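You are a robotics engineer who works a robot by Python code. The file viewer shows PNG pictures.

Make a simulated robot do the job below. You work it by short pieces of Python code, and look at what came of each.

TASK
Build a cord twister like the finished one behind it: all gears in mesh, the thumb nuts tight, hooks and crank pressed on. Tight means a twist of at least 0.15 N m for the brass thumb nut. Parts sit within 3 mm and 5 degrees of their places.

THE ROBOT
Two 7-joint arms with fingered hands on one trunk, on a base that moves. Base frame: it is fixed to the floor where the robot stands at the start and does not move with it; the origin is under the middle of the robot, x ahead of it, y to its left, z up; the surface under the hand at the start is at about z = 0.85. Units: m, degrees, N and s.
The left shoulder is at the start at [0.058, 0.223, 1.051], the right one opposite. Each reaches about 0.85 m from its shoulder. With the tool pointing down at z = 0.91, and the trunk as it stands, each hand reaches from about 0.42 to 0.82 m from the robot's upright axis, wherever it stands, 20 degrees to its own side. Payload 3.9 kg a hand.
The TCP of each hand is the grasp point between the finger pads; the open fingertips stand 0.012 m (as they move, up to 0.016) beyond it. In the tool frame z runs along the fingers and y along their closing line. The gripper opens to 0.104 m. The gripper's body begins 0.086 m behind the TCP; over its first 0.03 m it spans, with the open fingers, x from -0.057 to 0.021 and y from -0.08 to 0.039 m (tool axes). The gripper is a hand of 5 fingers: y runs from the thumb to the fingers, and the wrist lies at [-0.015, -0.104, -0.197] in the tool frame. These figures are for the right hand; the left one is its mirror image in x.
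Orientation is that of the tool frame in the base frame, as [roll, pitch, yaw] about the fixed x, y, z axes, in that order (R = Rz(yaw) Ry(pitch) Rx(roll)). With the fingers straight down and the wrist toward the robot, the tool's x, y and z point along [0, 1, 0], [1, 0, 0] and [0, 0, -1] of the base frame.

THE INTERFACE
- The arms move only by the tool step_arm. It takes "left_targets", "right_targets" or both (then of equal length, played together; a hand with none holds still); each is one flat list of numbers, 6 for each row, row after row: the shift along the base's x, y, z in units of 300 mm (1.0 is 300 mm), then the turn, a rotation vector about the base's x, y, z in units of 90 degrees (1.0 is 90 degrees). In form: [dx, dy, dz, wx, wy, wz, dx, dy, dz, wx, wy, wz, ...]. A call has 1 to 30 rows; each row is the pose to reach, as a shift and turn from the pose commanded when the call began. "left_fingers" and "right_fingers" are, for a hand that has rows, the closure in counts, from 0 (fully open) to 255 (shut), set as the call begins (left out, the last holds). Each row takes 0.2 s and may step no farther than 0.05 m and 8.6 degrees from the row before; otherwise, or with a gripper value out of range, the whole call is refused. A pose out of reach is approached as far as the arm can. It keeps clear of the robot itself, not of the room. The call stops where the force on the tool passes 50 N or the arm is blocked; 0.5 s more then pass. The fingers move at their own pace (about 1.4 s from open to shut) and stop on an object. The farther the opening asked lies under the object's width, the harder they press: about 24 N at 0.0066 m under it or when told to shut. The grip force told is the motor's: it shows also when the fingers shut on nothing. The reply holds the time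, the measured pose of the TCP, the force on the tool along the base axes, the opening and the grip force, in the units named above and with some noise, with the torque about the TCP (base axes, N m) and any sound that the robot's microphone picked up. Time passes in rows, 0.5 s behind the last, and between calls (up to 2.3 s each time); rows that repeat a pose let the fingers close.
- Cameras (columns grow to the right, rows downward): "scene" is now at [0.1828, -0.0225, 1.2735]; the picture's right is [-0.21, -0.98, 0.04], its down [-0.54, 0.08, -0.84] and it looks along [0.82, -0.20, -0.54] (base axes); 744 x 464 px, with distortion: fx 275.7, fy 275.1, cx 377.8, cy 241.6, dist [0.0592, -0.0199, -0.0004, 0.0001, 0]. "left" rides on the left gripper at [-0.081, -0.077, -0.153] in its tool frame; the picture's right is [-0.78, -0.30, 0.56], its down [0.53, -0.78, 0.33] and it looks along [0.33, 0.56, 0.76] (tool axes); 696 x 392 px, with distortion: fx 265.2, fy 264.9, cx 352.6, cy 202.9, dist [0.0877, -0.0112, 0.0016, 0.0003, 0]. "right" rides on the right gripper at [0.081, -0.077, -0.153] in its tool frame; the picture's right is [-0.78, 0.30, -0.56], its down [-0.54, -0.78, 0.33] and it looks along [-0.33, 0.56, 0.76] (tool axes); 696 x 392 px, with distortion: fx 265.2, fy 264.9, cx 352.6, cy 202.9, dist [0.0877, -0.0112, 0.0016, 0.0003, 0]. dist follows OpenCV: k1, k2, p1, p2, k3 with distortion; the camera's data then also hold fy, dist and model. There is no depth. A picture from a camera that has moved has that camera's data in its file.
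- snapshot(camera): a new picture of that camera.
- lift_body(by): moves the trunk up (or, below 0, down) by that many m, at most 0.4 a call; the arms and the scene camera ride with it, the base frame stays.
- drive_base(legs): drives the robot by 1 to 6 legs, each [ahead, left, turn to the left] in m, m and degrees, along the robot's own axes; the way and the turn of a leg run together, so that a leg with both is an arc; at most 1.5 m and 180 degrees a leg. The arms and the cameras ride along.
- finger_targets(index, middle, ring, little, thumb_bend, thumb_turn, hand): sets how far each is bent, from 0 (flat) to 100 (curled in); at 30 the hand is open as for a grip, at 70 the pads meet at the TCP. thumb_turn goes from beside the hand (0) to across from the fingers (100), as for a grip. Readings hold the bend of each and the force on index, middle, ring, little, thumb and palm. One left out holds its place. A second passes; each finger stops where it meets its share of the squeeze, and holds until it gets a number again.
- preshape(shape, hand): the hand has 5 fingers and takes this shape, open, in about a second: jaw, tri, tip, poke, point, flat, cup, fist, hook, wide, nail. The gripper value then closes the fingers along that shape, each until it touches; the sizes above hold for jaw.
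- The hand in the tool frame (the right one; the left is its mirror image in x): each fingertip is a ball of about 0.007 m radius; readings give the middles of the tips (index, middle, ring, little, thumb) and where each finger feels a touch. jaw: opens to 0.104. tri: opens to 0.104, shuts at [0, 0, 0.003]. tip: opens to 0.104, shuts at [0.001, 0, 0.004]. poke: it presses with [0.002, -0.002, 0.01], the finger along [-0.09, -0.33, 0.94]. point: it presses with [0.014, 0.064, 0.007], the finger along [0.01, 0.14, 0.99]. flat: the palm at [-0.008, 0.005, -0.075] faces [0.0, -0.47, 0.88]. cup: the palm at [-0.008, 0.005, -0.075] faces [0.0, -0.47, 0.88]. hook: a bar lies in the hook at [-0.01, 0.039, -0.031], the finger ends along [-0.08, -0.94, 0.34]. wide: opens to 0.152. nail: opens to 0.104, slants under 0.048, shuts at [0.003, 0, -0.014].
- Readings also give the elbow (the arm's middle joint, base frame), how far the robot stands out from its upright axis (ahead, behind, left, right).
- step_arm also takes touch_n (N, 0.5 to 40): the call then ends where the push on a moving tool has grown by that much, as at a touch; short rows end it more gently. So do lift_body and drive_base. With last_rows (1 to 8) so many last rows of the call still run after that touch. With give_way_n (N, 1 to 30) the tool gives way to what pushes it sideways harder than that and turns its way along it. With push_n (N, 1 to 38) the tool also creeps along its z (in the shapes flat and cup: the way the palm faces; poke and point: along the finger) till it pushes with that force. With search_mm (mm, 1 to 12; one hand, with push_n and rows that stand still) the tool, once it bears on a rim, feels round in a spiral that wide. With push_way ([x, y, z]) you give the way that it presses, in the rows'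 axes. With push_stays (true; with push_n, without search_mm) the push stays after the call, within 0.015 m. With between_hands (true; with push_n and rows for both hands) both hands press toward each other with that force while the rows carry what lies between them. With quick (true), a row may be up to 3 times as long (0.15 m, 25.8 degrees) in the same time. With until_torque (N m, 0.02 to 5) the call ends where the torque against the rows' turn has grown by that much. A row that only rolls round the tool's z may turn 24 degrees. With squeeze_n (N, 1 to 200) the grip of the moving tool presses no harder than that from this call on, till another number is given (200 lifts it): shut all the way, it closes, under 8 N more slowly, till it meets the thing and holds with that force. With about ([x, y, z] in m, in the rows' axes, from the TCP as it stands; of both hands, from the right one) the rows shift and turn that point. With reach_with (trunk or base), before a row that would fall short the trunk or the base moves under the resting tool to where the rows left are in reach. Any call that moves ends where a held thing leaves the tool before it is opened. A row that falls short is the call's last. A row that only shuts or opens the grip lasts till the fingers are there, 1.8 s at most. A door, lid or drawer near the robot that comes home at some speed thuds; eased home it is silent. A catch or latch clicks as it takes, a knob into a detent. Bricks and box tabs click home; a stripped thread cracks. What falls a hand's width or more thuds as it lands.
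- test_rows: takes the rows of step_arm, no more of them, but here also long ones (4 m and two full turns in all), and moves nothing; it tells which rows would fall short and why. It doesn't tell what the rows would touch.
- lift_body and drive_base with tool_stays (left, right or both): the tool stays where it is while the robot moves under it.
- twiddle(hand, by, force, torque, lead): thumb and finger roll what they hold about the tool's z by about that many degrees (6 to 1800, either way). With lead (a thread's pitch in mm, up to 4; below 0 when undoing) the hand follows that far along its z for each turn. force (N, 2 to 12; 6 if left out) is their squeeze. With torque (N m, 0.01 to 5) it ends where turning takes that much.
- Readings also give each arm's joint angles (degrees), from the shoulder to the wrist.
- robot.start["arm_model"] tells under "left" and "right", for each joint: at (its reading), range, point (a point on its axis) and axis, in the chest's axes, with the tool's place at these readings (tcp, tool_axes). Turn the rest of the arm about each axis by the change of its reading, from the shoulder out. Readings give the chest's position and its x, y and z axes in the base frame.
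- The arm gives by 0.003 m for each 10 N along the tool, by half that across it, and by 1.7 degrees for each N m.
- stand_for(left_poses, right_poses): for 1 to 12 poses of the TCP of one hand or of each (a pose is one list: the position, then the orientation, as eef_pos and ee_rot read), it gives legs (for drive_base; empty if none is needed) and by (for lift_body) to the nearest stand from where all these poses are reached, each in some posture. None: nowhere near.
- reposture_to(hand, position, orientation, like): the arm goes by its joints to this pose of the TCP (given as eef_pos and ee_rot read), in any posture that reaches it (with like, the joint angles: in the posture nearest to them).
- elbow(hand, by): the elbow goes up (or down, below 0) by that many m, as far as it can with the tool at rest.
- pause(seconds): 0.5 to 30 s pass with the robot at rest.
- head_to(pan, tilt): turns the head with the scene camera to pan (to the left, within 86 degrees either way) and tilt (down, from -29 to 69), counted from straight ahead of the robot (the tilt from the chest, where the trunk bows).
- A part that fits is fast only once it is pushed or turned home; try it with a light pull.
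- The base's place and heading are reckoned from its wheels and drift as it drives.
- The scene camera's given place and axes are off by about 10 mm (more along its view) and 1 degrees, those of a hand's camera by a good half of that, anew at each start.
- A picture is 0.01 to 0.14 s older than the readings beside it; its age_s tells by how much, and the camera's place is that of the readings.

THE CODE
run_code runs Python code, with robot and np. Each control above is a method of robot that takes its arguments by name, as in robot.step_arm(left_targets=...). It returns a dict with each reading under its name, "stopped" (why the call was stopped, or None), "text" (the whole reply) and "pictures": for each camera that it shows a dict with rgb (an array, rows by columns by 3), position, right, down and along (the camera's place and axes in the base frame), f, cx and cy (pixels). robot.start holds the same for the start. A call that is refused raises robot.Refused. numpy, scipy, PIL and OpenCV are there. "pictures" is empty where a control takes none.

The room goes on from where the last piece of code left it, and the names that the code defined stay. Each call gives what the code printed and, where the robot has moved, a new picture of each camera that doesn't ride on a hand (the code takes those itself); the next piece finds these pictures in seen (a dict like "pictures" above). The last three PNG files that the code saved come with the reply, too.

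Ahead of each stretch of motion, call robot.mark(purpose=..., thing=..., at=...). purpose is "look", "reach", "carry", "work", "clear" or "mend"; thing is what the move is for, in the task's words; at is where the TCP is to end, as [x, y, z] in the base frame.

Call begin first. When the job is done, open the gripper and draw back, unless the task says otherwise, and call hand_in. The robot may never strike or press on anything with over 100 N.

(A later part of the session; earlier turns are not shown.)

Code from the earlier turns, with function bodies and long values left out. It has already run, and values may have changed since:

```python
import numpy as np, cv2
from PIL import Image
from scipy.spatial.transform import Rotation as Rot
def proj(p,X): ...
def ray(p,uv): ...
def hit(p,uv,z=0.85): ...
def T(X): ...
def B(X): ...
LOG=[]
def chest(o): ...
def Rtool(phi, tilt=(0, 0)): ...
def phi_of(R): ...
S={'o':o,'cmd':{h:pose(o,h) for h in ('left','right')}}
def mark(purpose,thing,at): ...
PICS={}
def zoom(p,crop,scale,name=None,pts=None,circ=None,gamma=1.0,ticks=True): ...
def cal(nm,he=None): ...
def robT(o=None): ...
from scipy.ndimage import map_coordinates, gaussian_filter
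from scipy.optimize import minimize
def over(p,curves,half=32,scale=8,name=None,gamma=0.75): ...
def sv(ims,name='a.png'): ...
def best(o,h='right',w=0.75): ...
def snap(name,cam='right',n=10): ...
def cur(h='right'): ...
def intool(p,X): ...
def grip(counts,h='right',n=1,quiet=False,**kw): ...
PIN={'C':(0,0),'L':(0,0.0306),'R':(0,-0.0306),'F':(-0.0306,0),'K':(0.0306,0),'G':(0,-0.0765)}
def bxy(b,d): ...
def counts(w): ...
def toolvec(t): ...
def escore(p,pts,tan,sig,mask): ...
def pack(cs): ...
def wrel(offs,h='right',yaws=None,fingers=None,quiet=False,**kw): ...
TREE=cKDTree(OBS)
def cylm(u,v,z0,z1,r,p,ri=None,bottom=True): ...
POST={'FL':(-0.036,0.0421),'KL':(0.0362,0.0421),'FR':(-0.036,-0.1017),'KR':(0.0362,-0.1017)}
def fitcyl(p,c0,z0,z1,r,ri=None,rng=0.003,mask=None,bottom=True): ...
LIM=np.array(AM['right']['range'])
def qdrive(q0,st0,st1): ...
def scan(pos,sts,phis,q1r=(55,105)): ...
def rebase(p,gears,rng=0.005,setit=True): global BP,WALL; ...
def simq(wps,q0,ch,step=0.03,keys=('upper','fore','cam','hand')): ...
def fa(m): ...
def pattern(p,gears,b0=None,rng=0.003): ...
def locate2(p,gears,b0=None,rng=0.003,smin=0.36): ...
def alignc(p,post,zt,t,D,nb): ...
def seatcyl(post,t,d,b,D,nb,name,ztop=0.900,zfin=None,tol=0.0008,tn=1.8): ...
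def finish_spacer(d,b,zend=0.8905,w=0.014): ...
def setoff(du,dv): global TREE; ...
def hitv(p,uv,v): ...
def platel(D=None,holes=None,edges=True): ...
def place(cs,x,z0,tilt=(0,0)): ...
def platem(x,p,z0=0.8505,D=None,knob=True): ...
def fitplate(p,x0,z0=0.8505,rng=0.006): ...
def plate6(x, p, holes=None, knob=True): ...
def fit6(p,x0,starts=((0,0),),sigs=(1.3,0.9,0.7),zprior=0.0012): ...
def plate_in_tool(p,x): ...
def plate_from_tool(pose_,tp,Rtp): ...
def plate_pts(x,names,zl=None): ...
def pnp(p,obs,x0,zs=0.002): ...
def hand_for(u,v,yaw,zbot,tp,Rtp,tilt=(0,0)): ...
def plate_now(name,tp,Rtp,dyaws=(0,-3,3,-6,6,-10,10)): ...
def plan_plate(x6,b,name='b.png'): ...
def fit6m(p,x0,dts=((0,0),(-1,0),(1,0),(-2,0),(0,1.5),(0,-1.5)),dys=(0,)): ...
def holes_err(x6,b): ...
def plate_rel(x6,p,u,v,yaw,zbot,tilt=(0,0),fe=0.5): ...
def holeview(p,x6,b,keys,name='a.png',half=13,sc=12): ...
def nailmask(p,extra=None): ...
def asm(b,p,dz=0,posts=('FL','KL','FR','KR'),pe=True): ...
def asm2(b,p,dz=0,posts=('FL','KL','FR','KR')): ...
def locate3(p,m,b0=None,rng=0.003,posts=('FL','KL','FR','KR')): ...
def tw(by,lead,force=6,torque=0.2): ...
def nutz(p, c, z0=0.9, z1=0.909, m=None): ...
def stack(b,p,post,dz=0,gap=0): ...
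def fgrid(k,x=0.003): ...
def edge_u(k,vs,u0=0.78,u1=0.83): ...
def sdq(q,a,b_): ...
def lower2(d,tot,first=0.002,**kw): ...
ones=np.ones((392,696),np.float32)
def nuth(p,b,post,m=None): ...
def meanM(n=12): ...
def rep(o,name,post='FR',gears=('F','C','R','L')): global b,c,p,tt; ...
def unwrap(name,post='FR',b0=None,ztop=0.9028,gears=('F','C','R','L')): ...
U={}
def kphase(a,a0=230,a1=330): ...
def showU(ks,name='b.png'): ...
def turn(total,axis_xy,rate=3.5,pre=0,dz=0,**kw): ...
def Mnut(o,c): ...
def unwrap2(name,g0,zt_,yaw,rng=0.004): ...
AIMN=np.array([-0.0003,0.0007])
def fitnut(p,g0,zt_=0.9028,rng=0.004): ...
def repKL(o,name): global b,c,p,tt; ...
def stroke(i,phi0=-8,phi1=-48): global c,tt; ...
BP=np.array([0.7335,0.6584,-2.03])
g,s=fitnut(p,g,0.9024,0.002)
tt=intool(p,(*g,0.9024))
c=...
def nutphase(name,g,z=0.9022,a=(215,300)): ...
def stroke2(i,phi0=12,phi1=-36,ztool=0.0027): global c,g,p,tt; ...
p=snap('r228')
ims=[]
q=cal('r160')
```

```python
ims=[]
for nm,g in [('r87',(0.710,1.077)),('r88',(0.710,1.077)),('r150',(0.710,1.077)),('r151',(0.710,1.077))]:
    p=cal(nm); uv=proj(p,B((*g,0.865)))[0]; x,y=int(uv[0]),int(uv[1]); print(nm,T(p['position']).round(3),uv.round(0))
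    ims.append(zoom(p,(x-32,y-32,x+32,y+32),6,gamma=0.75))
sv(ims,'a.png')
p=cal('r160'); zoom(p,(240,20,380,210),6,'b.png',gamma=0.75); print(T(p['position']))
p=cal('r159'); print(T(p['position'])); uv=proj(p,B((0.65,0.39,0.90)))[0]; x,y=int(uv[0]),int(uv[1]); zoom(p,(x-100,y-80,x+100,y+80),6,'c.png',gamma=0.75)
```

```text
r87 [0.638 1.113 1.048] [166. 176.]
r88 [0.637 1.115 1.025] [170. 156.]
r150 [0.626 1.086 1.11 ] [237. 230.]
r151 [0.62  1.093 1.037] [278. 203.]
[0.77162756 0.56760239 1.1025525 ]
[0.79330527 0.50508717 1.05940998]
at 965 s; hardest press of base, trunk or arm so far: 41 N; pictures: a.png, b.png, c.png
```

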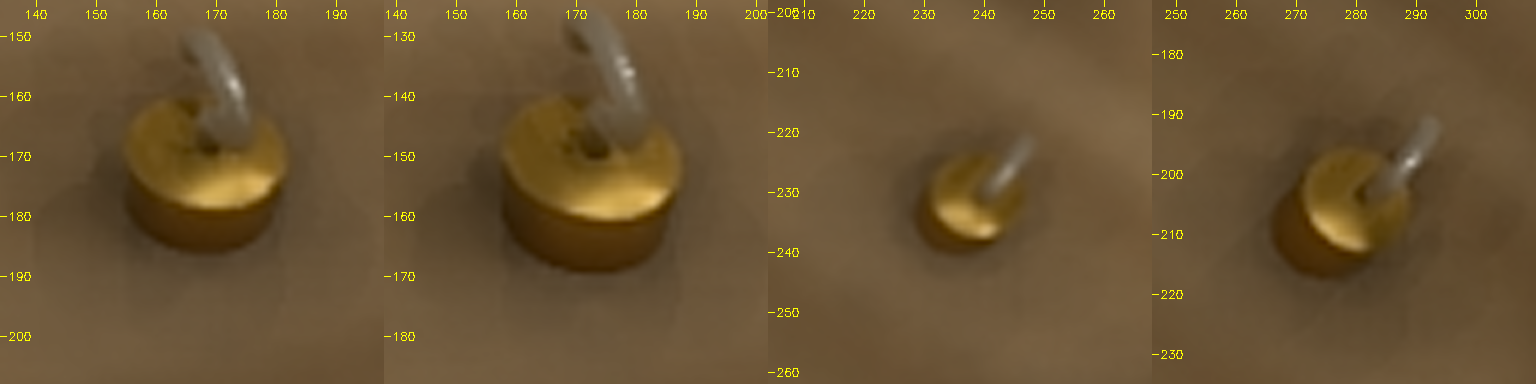

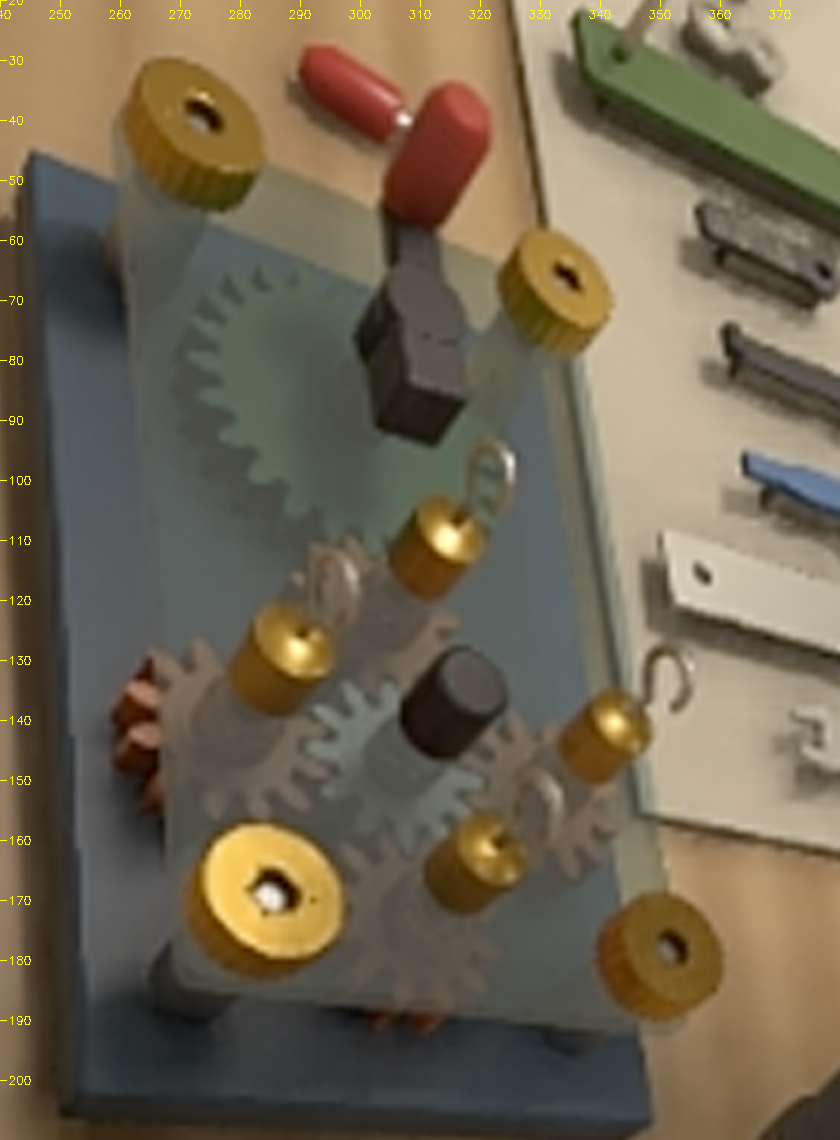

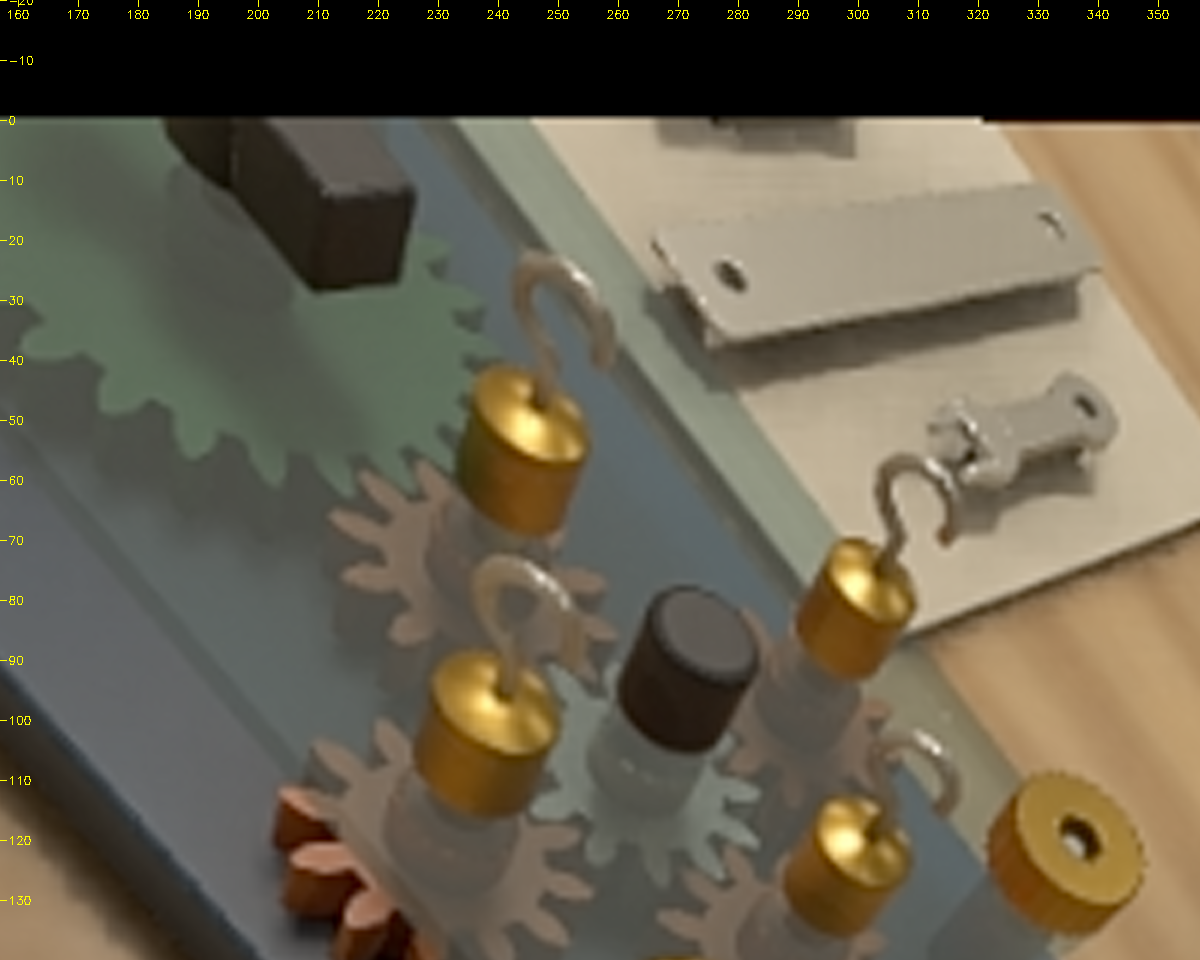

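```python
def fitfull(p,x0,z0fix=None,rfix=None,mask=None):
    # x0=[u,v,z0,z1,r]
    x0=np.array(x0,float)
    def unp(x):
        y=x0+x*4e-4
        if z0fix is not None: y[2]=z0fix
        if rfix is not None: y[4]=rfix
        return y
    def f(x):
        y=unp(x); k=pack(cylm(y[0],y[1],y[2],y[3],y[4],p)); return -escore(p,k[0],k[1],0.65,mask)/len(k[0])
    r=minimize(f,np.zeros(5),method='Nelder-Mead',options=dict(initial_simplex=np.vstack([np.zeros(5),np.eye(5)]),xatol=0.02,fatol=1e-6,maxiter=1500))
    return unp(r.x),-r.fun
ims=[]
for nm,g in [('r87',(0.710,1.077)),('r88',(0.710,1.077)),('r151',(0.710,1.077)),('r149',None)]:
    p=cal(nm)
    if g is None: g=T(hit(p,[(229,374)],0.857)[0])[:2]
    g,s=fitcyl(p,g,0.85,0.862,0.007,rng=0.005,mask=ones)
    y,s=fitfull(p,[*g,0.85,0.862,0.007],z0fix=0.85); print(nm,y.round(4),round(s,2))
    ims.append(over(p,cylm(*y,p),24,8))
sv(ims,'a.png')
```

```text
r87 [0.7149 1.0739 0.85   0.8619 0.006 ] 0.57
r88 [0.7142 1.0739 0.85   0.8625 0.0062] 0.58
r151 [0.712  1.0752 0.85   0.8619 0.0065] 0.57
r149 [0.6193 0.6561 0.85   0.8621 0.0066] 0.57
at 965 s; hardest press of base, trunk or arm so far: 41 N; pictures: a.png
```

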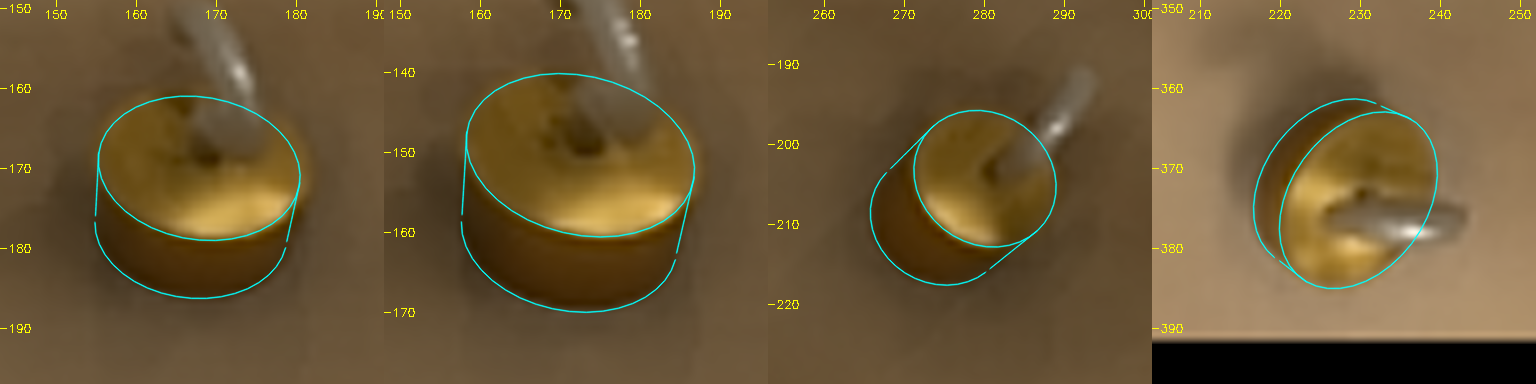

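```python
def refmodel(y,p,keys):
    b=y[:3]; dz=y[3]; cs=[]
    for k in keys:
        if k in POST: cs+=cylm(*bxy(b,POST[k]),0.8944+dz,0.9024+dz,0.011,p,0.0032)
        elif k=='C': cs+=cylm(*bxy(b,PIN[k]),0.891+dz+y[6],0.9055+dz+y[5],0.007,p)
        else: cs+=cylm(*bxy(b,PIN[k]),y[4]+dz-0.012,y[4]+dz,0.0065,p)
    return cs
def fitref(p,keys,y0):
    y0=np.array(y0,float); sc=np.array([4e-4,4e-4,0.3,5e-4,5e-4,5e-4,5e-4])
    out=None
    for sig in (1.3,0.65):
        def f(x):
            k=pack(refmodel(y0+x*sc,p,keys)); return -escore(p,k[0],k[1],sig,None)/len(k[0])
        r=minimize(f,np.zeros(7),method='Nelder-Mead',options=dict(initial_simplex=np.vstack([np.zeros(7),np.eye(7)*1.5]),xatol=0.03,fatol=1e-6,maxiter=2500)); y0=y0+r.x*sc
    return y0,-r.fun
p=cal('r160')
pts={'KL':(285,168),'FL':(351,177.5),'KR':(273,39),'FR':(334,66),'C':(318.5,133.5),'K':(288,126.5),'R':(314,108),'F':(343,139.5),'L':(321.5,160)}
for k,uv in pts.items(): print(k,T(hit(p,[uv],0.9024 if k in POST else 0.9055)[0]).round(4))
```

```text
KL [0.687  0.4587 0.9024]
FL [0.616  0.4576 0.9024]
KR [0.6896 0.3157 0.9024]
FR [0.6176 0.3143 0.9024]
C [0.6511 0.4161 0.9055]
K [0.6827 0.4172 0.9055]
R [0.653  0.3868 0.9055]
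F [0.6219 0.4156 0.9055]
L [0.6511 0.4455 0.9055]
at 965 s; hardest press of base, trunk or arm so far: 41 N; pictures: none, as the robot has not moved
```

```python
p=cal('r160'); y,s=fitref(p,['KL','FL','KR','FR','C','K','R','F','L'],[0.6518,0.4162,1.0,0,0.9055,0,0]); print(y.round(4),s)
cs=refmodel(y,p,['KL','FL','KR','FR','C','K','R','F','L']); zoom(p,(240,20,380,210),6,'a.png',circ=[proj(p,B(c)) for c in cs],gamma=0.75); REFB=y.copy()
p=cal('r159'); y2,s=fitref(p,['KL','FL','C','K','R','F','L'],y); print(y2.round(4),s)
cs=refmodel(y2,p,['KL','FL','C','K','R','F','L']); zoom(p,(180,0,360,190),6,'b.png',circ=[proj(p,B(c)) for c in cs],gamma=0.75)
```

```text
[ 0.6502  0.4155  1.1653 -0.001   0.9052  0.0002  0.0004] 0.707528355936028
[ 0.6559  0.4147  2.9846 -0.0011  0.9059 -0.013   0.0013] 0.7080990328165555
at 965 s; hardest press of base, trunk or arm so far: 41 N; pictures: a.png, b.png
```

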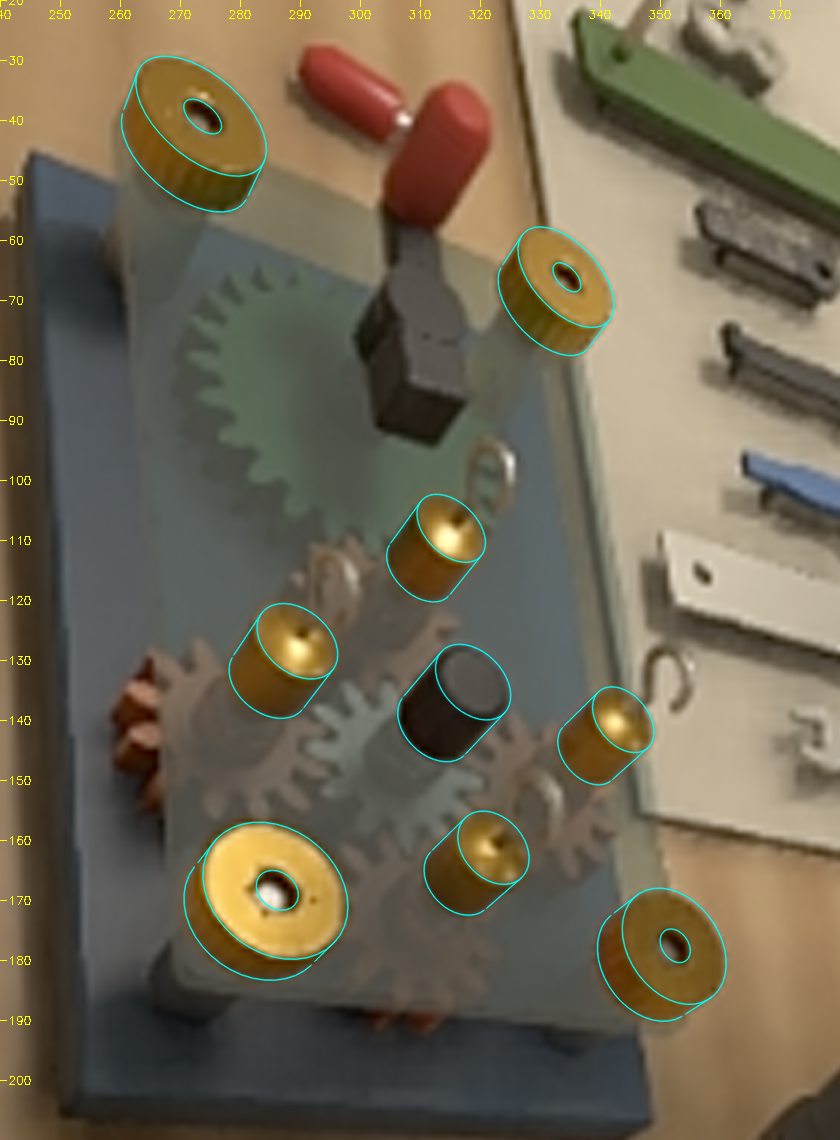

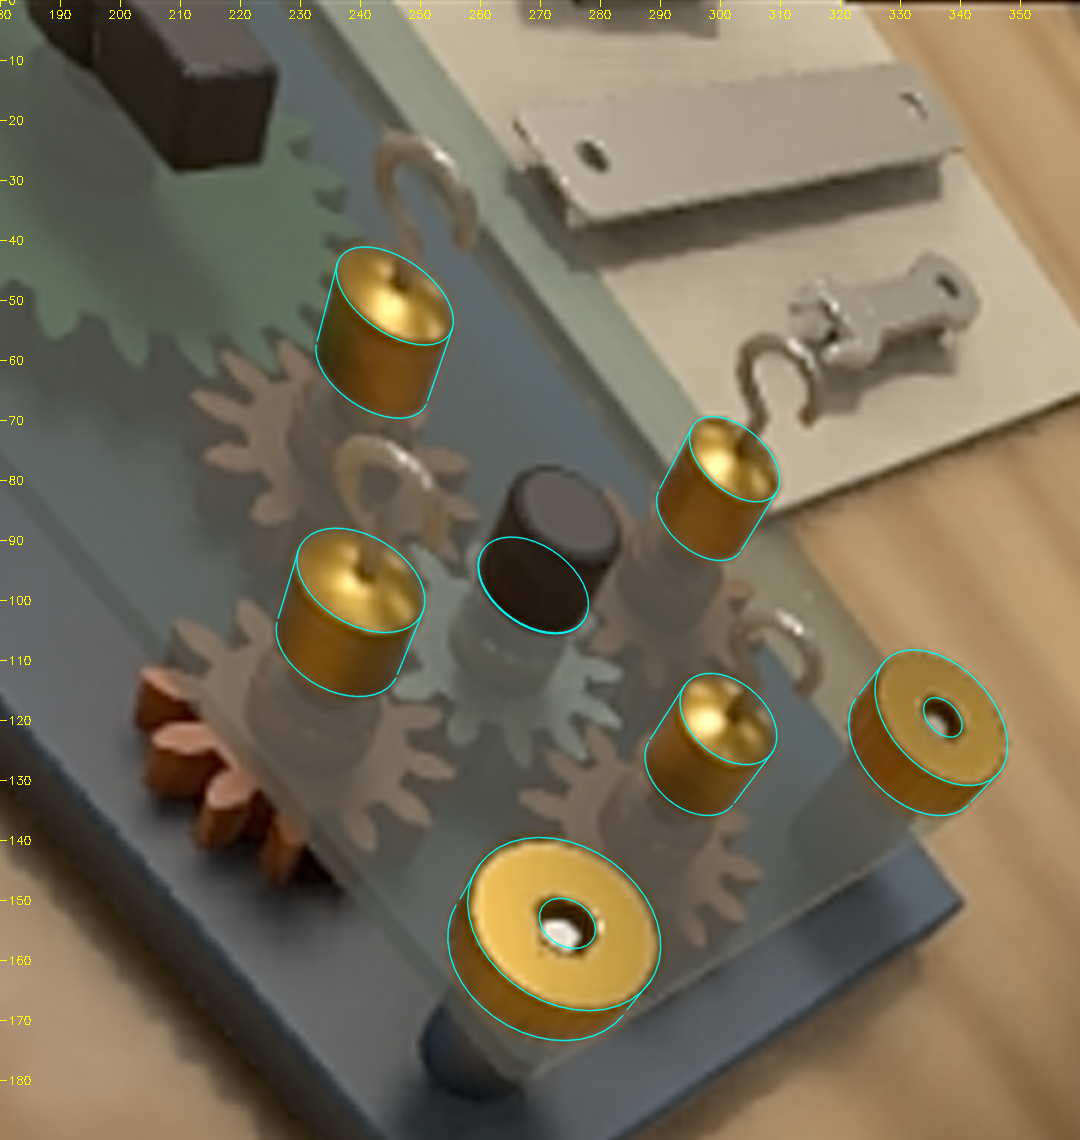

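```python
p=cal('r159'); c=bxy(y2[:3],PIN['R']); C=T(p['position'])
for uv in [(246.3,47),(248.5,41),(247,36),(243.7,30),(244.5,24.5),(248,23),(252.5,26),(256.5,32),(258,37),(257.3,40.5)]:
    d=T(ray(p,[uv])[0]); t=(c[0]-C[0])/d[0]; X=C+d*t; print(((X[1]-c[1])*1e3).round(1),((X[2]-(y2[4]+y2[3]))*1e3).round(1))
c=bxy(y2[:3],PIN['F']); print()
for uv in [(303,75),(306.5,69),(305.5,65),(303.7,61),(305,57),(309,56.7),(313,59),(315.5,64),(315.5,68),(314.3,70.5)]:
    d=T(ray(p,[uv])[0]); t=(c[0]-C[0])/d[0]; X=C+d*t; print(((X[1]-c[1])*1e3).round(1),((X[2]-(y2[4]+y2[3]))*1e3).round(1))
# which stored pictures see each loose part closest
for nm_,g in [('H1',(0.76,0.27)),('H2',(0.619,0.656)),('H3',(0.713,1.075)),('H4',(0.436,1.22)),('CR',(0.372,1.19))]:
    L=[]
    for k,pp in PICS.items():
        if pp.get('cam')!='right' or 'o' not in pp: continue
        try: q=cal(k)
        except Exception: continue
        X=B((*g,0.87)); d=X-q['position']
        if d@q['along']<0.05: continue
        uv=proj(q,X)[0]
        if 10<uv[0]<686 and 10<uv[1]<382 and not (uv[0]>370 and uv[1]>150+(uv[0]-420)*0.5): L.append((round(float(d@q['along']),3),k,uv.round().astype(int).tolist()))
    print(nm_,sorted(L)[:9])
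```

```text
-0.2 1.8
0.1 7.3
-2.2 9.1
-5.9 9.9
-6.4 13.8
-4.1 17.3
-0.2 19.1
3.9 18.9
6.1 17.3
6.4 14.7

-0.2 1.4
-0.1 8.1
-2.4 9.6
-5.3 10.4
-5.8 13.8
-3.1 17.1
0.5 19.0
4.1 18.2
5.7 16.0
5.9 13.7
H1 [(0.139, 'r25', [111, 163]), (0.139, 'r26', [111, 162]), (0.156, 'r27', [120, 177]), (0.161, 'r24', [134, 167]), (0.179, 'r21', [251, 161]), (0.179, 'r22', [251, 162]), (0.196, 'r20', [244, 174]), (0.205, 'r23', [244, 177]), (0.263, 'r5', [314, 100])]
H2 [(0.117, 'r175', [98, 378]), (0.117, 'r176', [97, 376]), (0.121, 'r18', [113, 312]), (0.121, 'r57', [157, 272]), (0.121, 'r58', [152, 273]), (0.121, 'r59', [152, 273]), (0.123, 'r30', [75, 354]), (0.124, 'r182', [85, 294]), (0.125, 'r17', [112, 314])]
H3 [(0.146, 'r88', [172, 146]), (0.147, 'r89', [174, 146]), (0.162, 'r87', [168, 167]), (0.172, 'r152', [296, 191]), (0.172, 'r153', [297, 190]), (0.185, 'r113', [109, 252]), (0.186, 'r151', [285, 200]), (0.216, 'r76', [369, 329]), (0.232, 'r154', [238, 234])]
H4 [(0.184, 'r106', [310, 198]), (0.184, 'r107', [311, 198]), (0.201, 'r105', [294, 208]), (0.223, 'r104', [95, 318])]
CR [(0.153, 'r106', [295, 309]), (0.153, 'r107', [296, 309]), (0.171, 'r105', [275, 310])]
at 965 s; hardest press of base, trunk or arm so far: 41 N; pictures: none, as the robot has not moved
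```

```python
HK={'z0':0.85,'z1':0.862,'r':0.0065}
def wire(u,v,zt,psi,n=26):
    # psi: direction (deg from +u toward +v) of the open side
    a=np.radians(np.linspace(-115,-365,n)); s=np.r_[0,0,0,-0.001,0.006*np.cos(a)]; z=np.r_[0.001,0.004,0.007,0.0083,0.0138+0.0056*np.sin(a)]
    return np.c_[u+s*np.cos(np.radians(psi)),v+s*np.sin(np.radians(psi)),zt+z]
def wirescore(p,W):
    im=p['f32']; sat=im[...,2]/(im[...,0]+5); uv=proj(p,B(W)); return map_coordinates(sat,[uv[:,1],uv[:,0]],order=1).mean()
def hookyaw(p,g,zt):
    A=np.arange(-180,180,3.); s=np.array([wirescore(p,wire(*g,zt,a)) for a in A]); i=s.argmax(); j=(i+60)%120; k=np.array([(j+d)%120 for d in range(-8,9)]); j=k[s[k].argmax()]
    return A[i],round(s[i],3),A[j],round(s[j],3)
rows=[]
for nm_,g0,L in [('H1',(0.76,0.27),['r25','r24','r21','r20']),('H2',(0.619,0.656),['r57','r18','r182','r161']),('H3',(0.713,1.075),['r88','r152','r113','r151']),('H4',(0.436,1.22),['r106','r105','r104','r107'])]:
    ims=[]
    for k in L:
        p=cal(k); g,s=fitcyl(p,g0,**HK,rng=0.012,mask=ones); yw=hookyaw(p,g,0.862); print(nm_,k,g.round(4),round(s,2),yw)
        W=wire(*g,0.862,yw[0]); uv=proj(p,B((*g,0.868)))[0]; x,y=int(uv[0]),int(uv[1])
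        ims.append(zoom(p,(x-30,y-30,x+30,y+30),5,pts=proj(p,B(W[::4])),gamma=0.75,ticks=False))
    rows.append(np.hstack(ims))
Image.fromarray(np.vstack(rows)).save('a.png')
p=cal('r106'); zoom(p,(230,160,390,370),5,'b.png',gamma=0.7)
```

```text
H1 r25 [0.7647 0.2576] 0.3 (132.0, 0.485, -69.0, 0.454)
H1 r24 [0.764  0.2572] 0.31 (129.0, 0.502, -66.0, 0.464)
H1 r21 [0.7728 0.2577] 0.28 (54.0, 0.469, -129.0, 0.445)
H1 r20 [0.7705 0.2533] 0.42 (-15.0, 0.504, 168.0, 0.498)
H2 r57 [0.6229 0.645 ] 0.53 (108.0, 0.516, -75.0, 0.486)
H2 r18 [0.6227 0.6448] 0.35 (57.0, 0.495, -120.0, 0.439)
H2 r182 [0.6173 0.6555] 0.48 (-78.0, 0.549, 105.0, 0.518)
H2 r161 [0.6179 0.6555] 0.53 (-78.0, 0.498, 108.0, 0.485)
H3 r88 [0.7145 1.0737] 0.56 (165.0, 0.466, -12.0, 0.425)
H3 r152 [0.7128 1.075 ] 0.57 (171.0, 0.496, -3.0, 0.42)
H3 r113 [0.7103 1.0791] 0.55 (-174.0, 0.509, 0.0, 0.467)
H3 r151 [0.7119 1.0752] 0.57 (177.0, 0.488, 0.0, 0.423)
H4 r106 [0.4357 1.2209] 0.52 (159.0, 0.513, -27.0, 0.424)
H4 r105 [0.4341 1.2207] 0.54 (159.0, 0.505, -27.0, 0.438)
H4 r104 [0.4357 1.22  ] 0.52 (-33.0, 0.54, 144.0, 0.509)
H4 r107 [0.4349 1.2206] 0.55 (153.0, 0.489, -33.0, 0.412)
at 965 s; hardest press of base, trunk or arm so far: 41 N; pictures: a.png, b.png
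```

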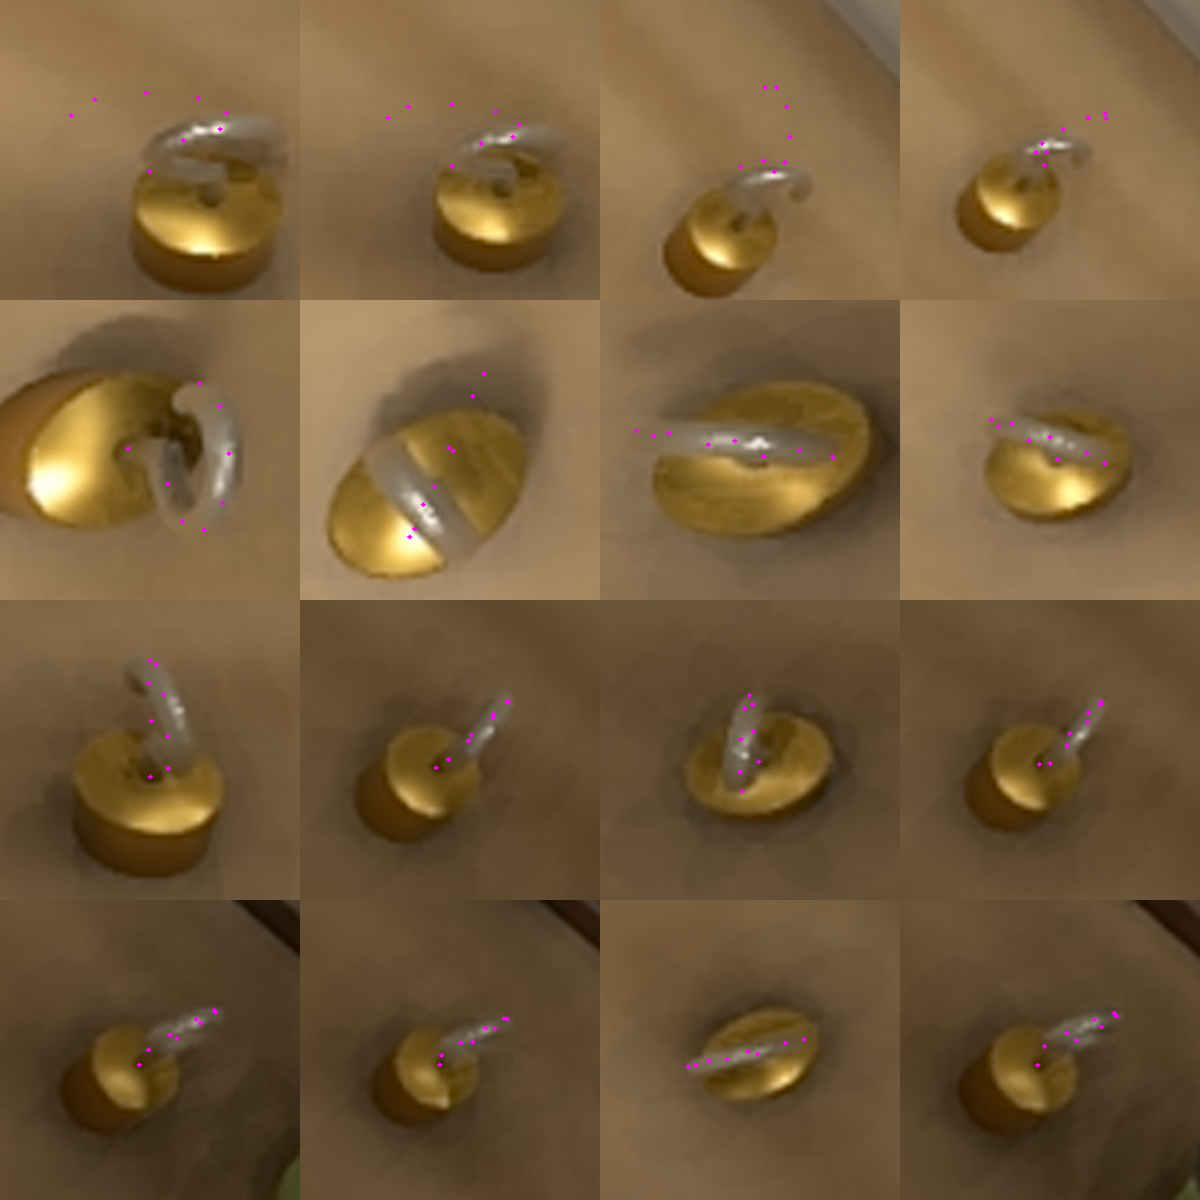

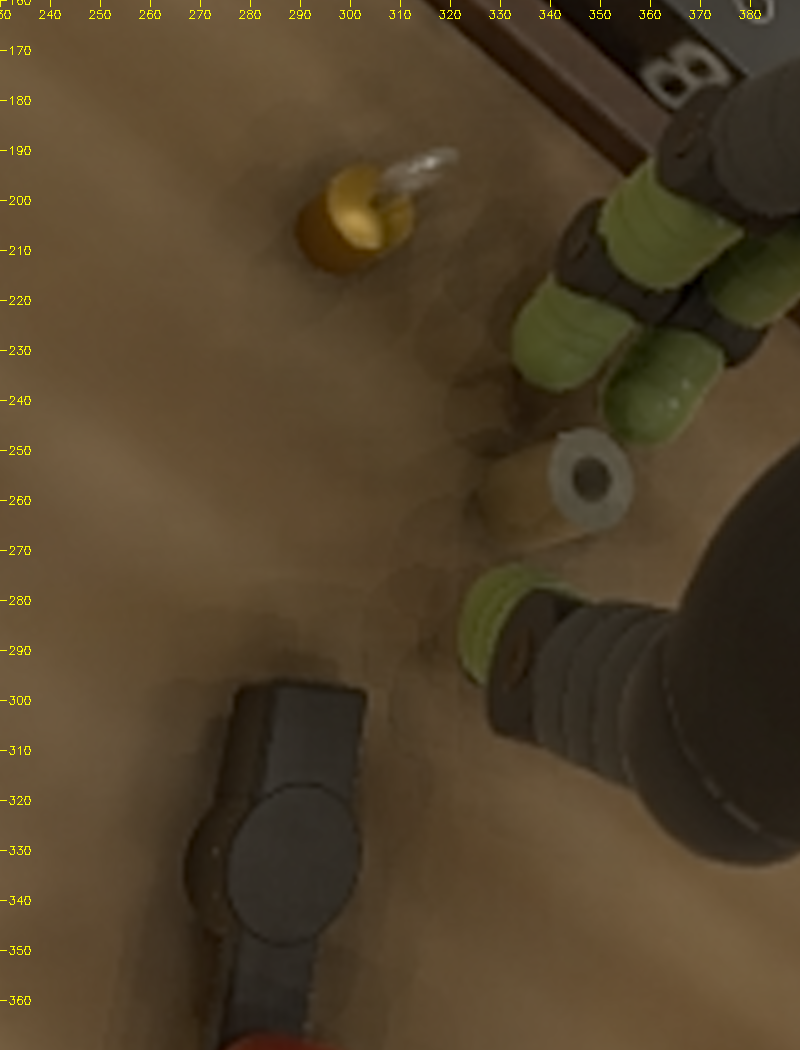

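```python
o=S['o']; q0=np.array(o['right_joint angles'],float); ch=chest(o); H2=np.array([0.6178,0.6555]); print(cur(),robT())
K=bxy(BP,PIN['K']); print(K)
for ph in (35,42,50,58):
    q1,m=simq([((*cur()[:2],0.93),-30.8),((*H2,0.925),ph),((*H2,0.8635),ph)],q0,ch); print(ph,np.round(q1).astype(int),fa(m))
    for pk in (-20,-30,-40):
        q2,m=simq([((*H2,0.925),ph),((0.69,0.657,0.94),(ph+pk)/2),((*K,0.925),pk),((*K,0.9065),pk)],q1,ch); print('    ',pk,np.round(q2).astype(int),fa(m))
print([ (l['t'],np.round(l['right_fingertips'],4).tolist(),l['right_opening'],l['right_finger forces']) for l in LOG if 0.010<l.get('right_opening',1)<0.0145 and l['right_finger forces'][1]>1][-2:])
```

```text
[0.69834672 0.70482599 0.90451909] (0.034545134063389216, 0.5104648114341893, 77.9)
[0.76388092 0.65732315]
35 [  87  102 -131  116 -163   46  -80] 0.001f e0.000 j5:1 q6:42 dq39 up63 fo1 ha8 ca5 fi82 wa118
     -20 [  90   89 -120   88 -129   70  -65] 0.004c e0.000 j5:5 q6:47 dq7 up96 fo7 ha14 ca4 fi88 wa73
     -30 [  90   85 -121   85 -124   75  -59] 0.004c e0.000 j5:5 q6:47 dq7 up92 fo6 ha13 ca4 fi88 wa54
     -40 [  89   82 -120   81 -118   79  -53] 0.004c e0.000 j5:5 q6:47 dq8 up88 fo5 ha12 ca4 fi88 wa34
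42 [  85  103 -130  115 -163   39  -87] 0.003c e0.000 j5:1 q6:35 dq30 up63 fo7 ha14 ca3 fi83 wa118
     -20 [  87   89 -118   88 -129   70  -65] 0.003c e0.000 j5:6 q6:40 dq8 up96 fo15 ha22 ca3 fi88 wa73
     -30 [  87   85 -118   85 -124   75  -59] 0.003c e0.000 j5:6 q6:40 dq8 up92 fo14 ha21 ca3 fi88 wa54
     -40 [  87   82 -118   81 -119   79  -53] 0.003c e0.000 j5:6 q6:40 dq8 up87 fo13 ha20 ca3 fi88 wa34
50 [  80  104 -126  114 -163   32  -93] 0.004c e0.000 j5:1 q6:28 dq27 up63 fo14 ha21 ca4 fi85 wa118
     -20 [  81   89 -111   88 -129   70  -65] 0.003c e0.000 j5:6 q6:32 dq8 up96 fo25 ha32 ca3 fi90 wa73
     -30 [  81   86 -111   85 -124   76  -59] 0.003c e0.000 j5:6 q6:32 dq8 up90 fo24 ha31 ca3 fi90 wa54
     -40 [  82   83 -111   81 -120   80  -53] 0.003c e0.000 j5:6 q6:32 dq8 up85 fo22 ha29 ca3 fi90 wa34
58 [  73  104 -120  112 -163   23  -98] 0.005c e0.000 j5:1 q6:20 dq20 up63 fo20 ha27 ca5 fi87 wa118
     -20 [  72   89 -102   88 -129   70  -66] 0.005c e0.000 j5:8 q6:24 dq10 up95 fo36 ha43 ca5 fi93 wa73
     -30 [  73   86 -102   85 -125   76  -59] 0.005c e0.000 j5:7 q6:24 dq10 up89 fo34 ha41 ca5 fi93 wa54
     -40 [  74   83 -102   81 -121   81  -54] 0.004c e0.000 j5:7 q6:24 dq10 up82 fo32 ha39 ca4 fi93 wa34
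[(943.3, [[0.0086, 0.0129, 0.004], [-0.0088, 0.015, 0.0037], [-0.0257, -0.0069, -0.0569], [-0.036, -0.0079, -0.0633], [-0.0001, -0.0152, 0.0028]], 0.0114, [2.9, 3.1, 0.1, 0.0, 5.0, 0.1]), (965.4, [[0.0087, 0.0109, 0.0032], [-0.0076, 0.0131, 0.0027], [-0.025, -0.0035, -0.0653], [-0.037, -0.005, -0.0707], [-0.0011, -0.0134, 0.0027]], 0.0115, [17.9, 13.0, 0.0, 0.1, 23.0, 0.0])]
at 965 s; hardest press of base, trunk or arm so far: 41 N; pictures: none, as the robot has not moved
```

```python
print(LIM)
sc=snap('sc_a','scene'); Image.fromarray(sc['rgb']).resize((1488,928),Image.BICUBIC).save('a.png')
p=snap('r229'); Image.fromarray(p['rgb']).resize((1392,784),Image.BICUBIC).save('b.png')
```

```text
[[ -66.  170.]
 [ -23.  147.]
 [-147.  147.]
 [   2.  144.]
 [-164.  164.]
 [-115.  115.]
 [-172.  172.]]
at 965 s; hardest press of base, trunk or arm so far: 41 N; pictures: a.png, b.png
```

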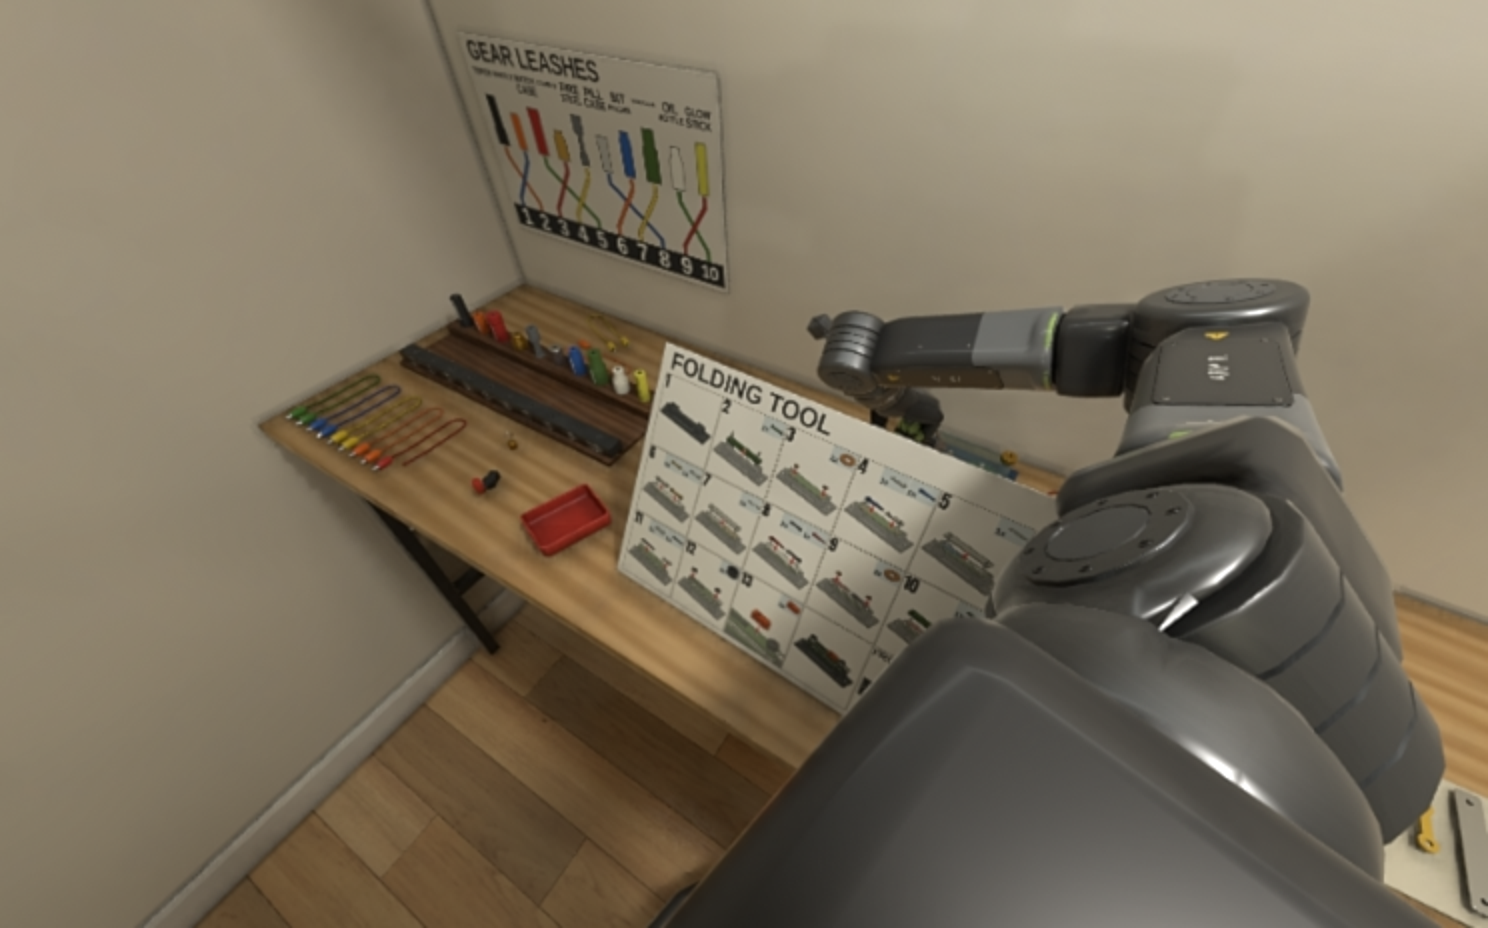

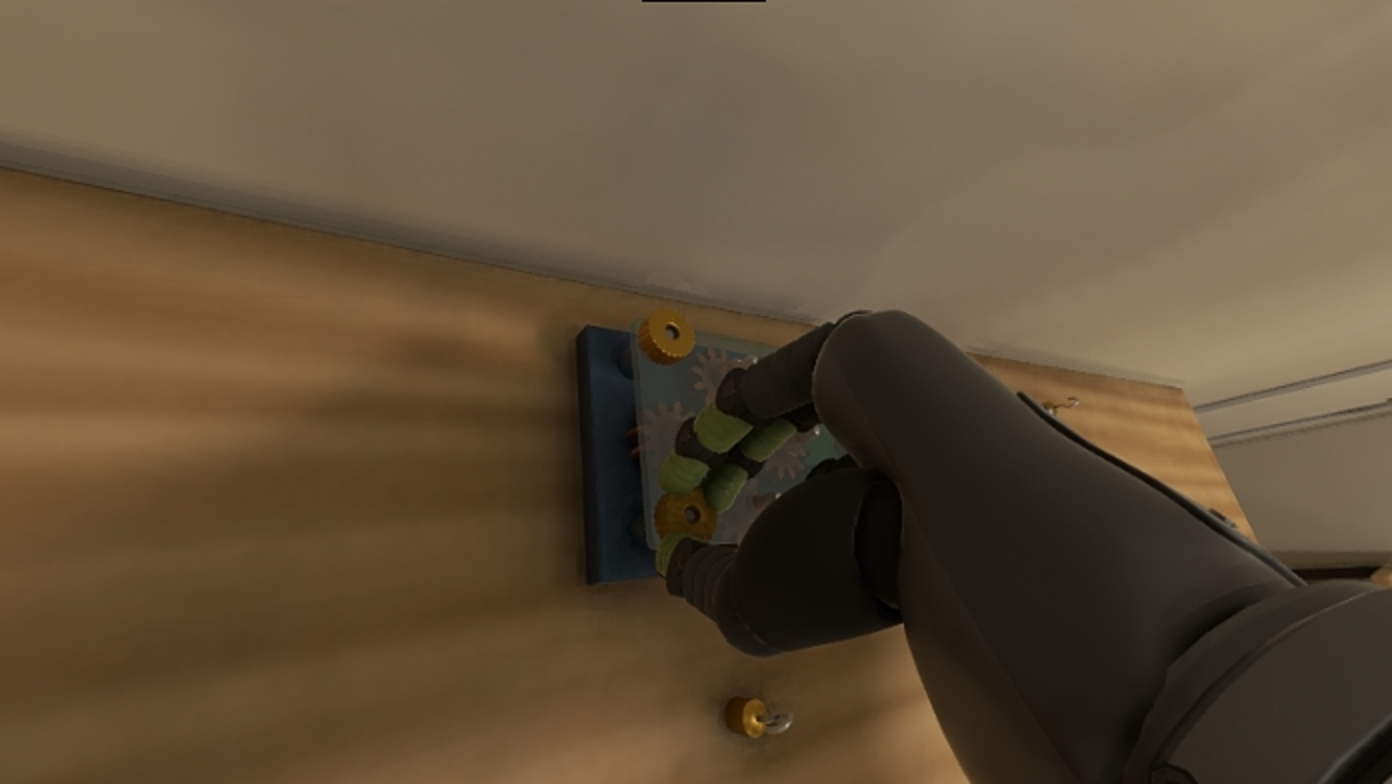

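```python
D_=TREE.data; m=(abs(D_[:,1]-0.655)<0.006); X=D_[m]; print(len(X)); 
for z in np.arange(0.86,1.13,0.03): 
    k=abs(X[:,2]-z)<0.008
    if k.any(): print(round(z,2),X[k,0].min().round(3),X[k,0].max().round(3))
def Rlean(phi,lean,az=0):
    # upper part of the hand leans by `lean` deg toward bench direction az (0 = wall)
    ax=B([-np.sin(np.radians(az)),np.cos(np.radians(az)),0]); return Rot.from_rotvec(np.radians(lean)*ax).as_matrix()@Rtool(phi)
print(T(-Rlean(50,10)[:,2]))
for ph in (-60,-45,-30,0,20,35,50,65):
    for lean in (0,6):
        R=Rlean(ph,lean); q1,m=simq([((*cur()[:2],0.93),-30.8),((0.68,0.66,0.93),R),((*H2,0.9),R)],q0,ch); q2,m2=simq([((*H2,0.8635),R)],q1,ch)
        print(ph,lean,np.round(q2).astype(int),fa(m),'|',fa(m2))
```

```text
68
0.86 0.339 0.343
0.89 0.354 0.363
0.92 0.374 0.378
0.95 0.389 0.394
0.98 0.405 0.413
1.01 0.425 0.428
1.04 0.44 0.448
1.07 0.459 0.464
1.1 0.475 0.479
[ 0.17364818 -0.          0.98480775]
-60 0 [  32   76  -60   97 -119  101  -19] 0.015f e0.000 j6:10 q6:92 dq4 up57 fo15 ha22 ca80 fi92 wa78 | 0.019f e0.000 j6:11 q6:100 dq1 up42 fo19 ha26 ca86 fi82 wa139
-60 6 [  32   77  -59   94 -114   99  -25] 0.034f e0.000 j6:11 q6:92 dq4 up59 fo34 ha41 ca93 fi98 wa63 | 0.036f e0.000 j6:13 q6:98 dq1 up45 fo36 ha44 ca99 fi88 wa123
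-45 0 [  31   79  -62  103 -126   96  -27] -0.003f e0.000 j6:15 q6:92 dq5 up63 fo-3 ha4 ca66 fi100 wa107 | 0.003f e0.000 j6:16 q6:95 dq1 up54 fo3 ha10 ca72 fi89 wa170
-45 6 [  32   80  -62  101 -121   93  -33] 0.016f e0.000 j6:18 q6:92 dq4 up63 fo16 ha23 ca78 fi106 wa93 | 0.019f e0.000 j6:19 q6:92 dq1 up59 fo19 ha26 ca84 fi95 wa153
-30 0 [  30   82  -65  109 -134   89  -35] -0.014f e0.000 j6:22 q6:88 dq6 up63 fo-14 ha-7 ca56 fi110 wa118 | -0.008f e0.000 j6:23 q6:89 dq1 up67 fo-8 ha0 ca62 fi99 wa170
-30 6 [  30   84  -64  107 -127   85  -41] 0.003f e0.000 j6:22 q6:85 dq6 up63 fo3 ha10 ca67 fi115 wa116 | 0.007f e0.000 j6:27 q6:85 dq1 up74 fo7 ha14 ca73 fi105 wa170
0 0 [  27   90  -70  116 -149   71  -50] -0.017f e0.000 j5:19 q6:66 dq4 up63 fo-17 ha-10 ca43 fi97 wa118 | -0.012f e0.000 j5:15 q6:71 dq1 up97 fo-12 ha-4 ca49 fi89 wa171
0 6 [  28   92  -70  114 -141   65  -56] -0.001f e0.000 j6:22 q6:61 dq5 up63 fo-1 ha6 ca54 fi102 wa118 | 0.003f e0.000 j5:22 q6:64 dq1 up105 fo3 ha10 ca60 fi94 wa172
20 0 [  27   95  -76  117 -160   56  -59] -0.005f e0.000 j5:9 q6:47 dq5 up63 fo-5 ha2 ca24 fi92 wa118 | -0.002f e0.000 j5:4 q6:55 dq1 up116 fo-2 ha8 ca30 fi83 wa174
20 6 [  29   97  -76  115 -151   48  -65] 0.013f e0.000 j5:18 q6:42 dq6 up63 fo13 ha20 ca34 fi97 wa118 | 0.015f e0.000 j5:12 q6:48 dq1 up122 fo15 ha23 ca40 fi88 wa175
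35 0 [  86  102 -131  116 -163   46  -80] 0.010f e0.000 j5:2 q6:33 dq6 up63 fo10 ha18 ca17 fi92 wa118 | 0.013f e0.000 j5:1 q6:43 dq25 up121 fo13 ha22 ca23 fi82 wa183
35 6 [  33  100  -83  114 -158   35  -72] 0.026c e0.000 j5:13 q6:28 dq8 up63 fo30 ha37 ca26 fi97 wa118 | 0.031f e0.000 j5:6 q6:35 dq2 up131 fo31 ha39 ca32 fi87 wa179
50 0 [  81  104 -126  114 -163   32  -93] 0.016c e0.000 j5:1 q6:18 dq8 up63 fo31 ha39 ca16 fi95 wa118 | 0.022c e0.000 j5:1 q6:30 dq13 up129 fo31 ha43 ca22 fi85 wa191
50 6 [  44  101  -95  110 -160   22  -85] 0.026c e0.000 j5:14 q6:12 dq12 up63 fo50 ha59 ca26 fi99 wa118 | 0.032c e0.000 j5:4 q6:21 dq3 up135 fo50 ha61 ca32 fi89 wa180
65 0 [  67  103 -115  110 -161   17 -104] 0.023c e0.000 j5:7 q6:2 dq14 up63 fo54 ha62 ca23 fi100 wa116 | 0.029c e0.000 j5:2 q6:15 dq9 up134 fo52 ha67 ca29 fi90 wa176
65 6 [  57  102 -106  106 -138    9 -121] 0.033c e0.000 j6:22 q6:0 dq42 up63 fo58 ha65 ca33 fi103 wa95 | 0.039c e0.000 j5:25 q6:9 dq5 up135 fo68 ha87 ca39 fi93 wa155
at 965 s; hardest press of base, trunk or arm so far: 41 N; pictures: none, as the robot has not moved
```

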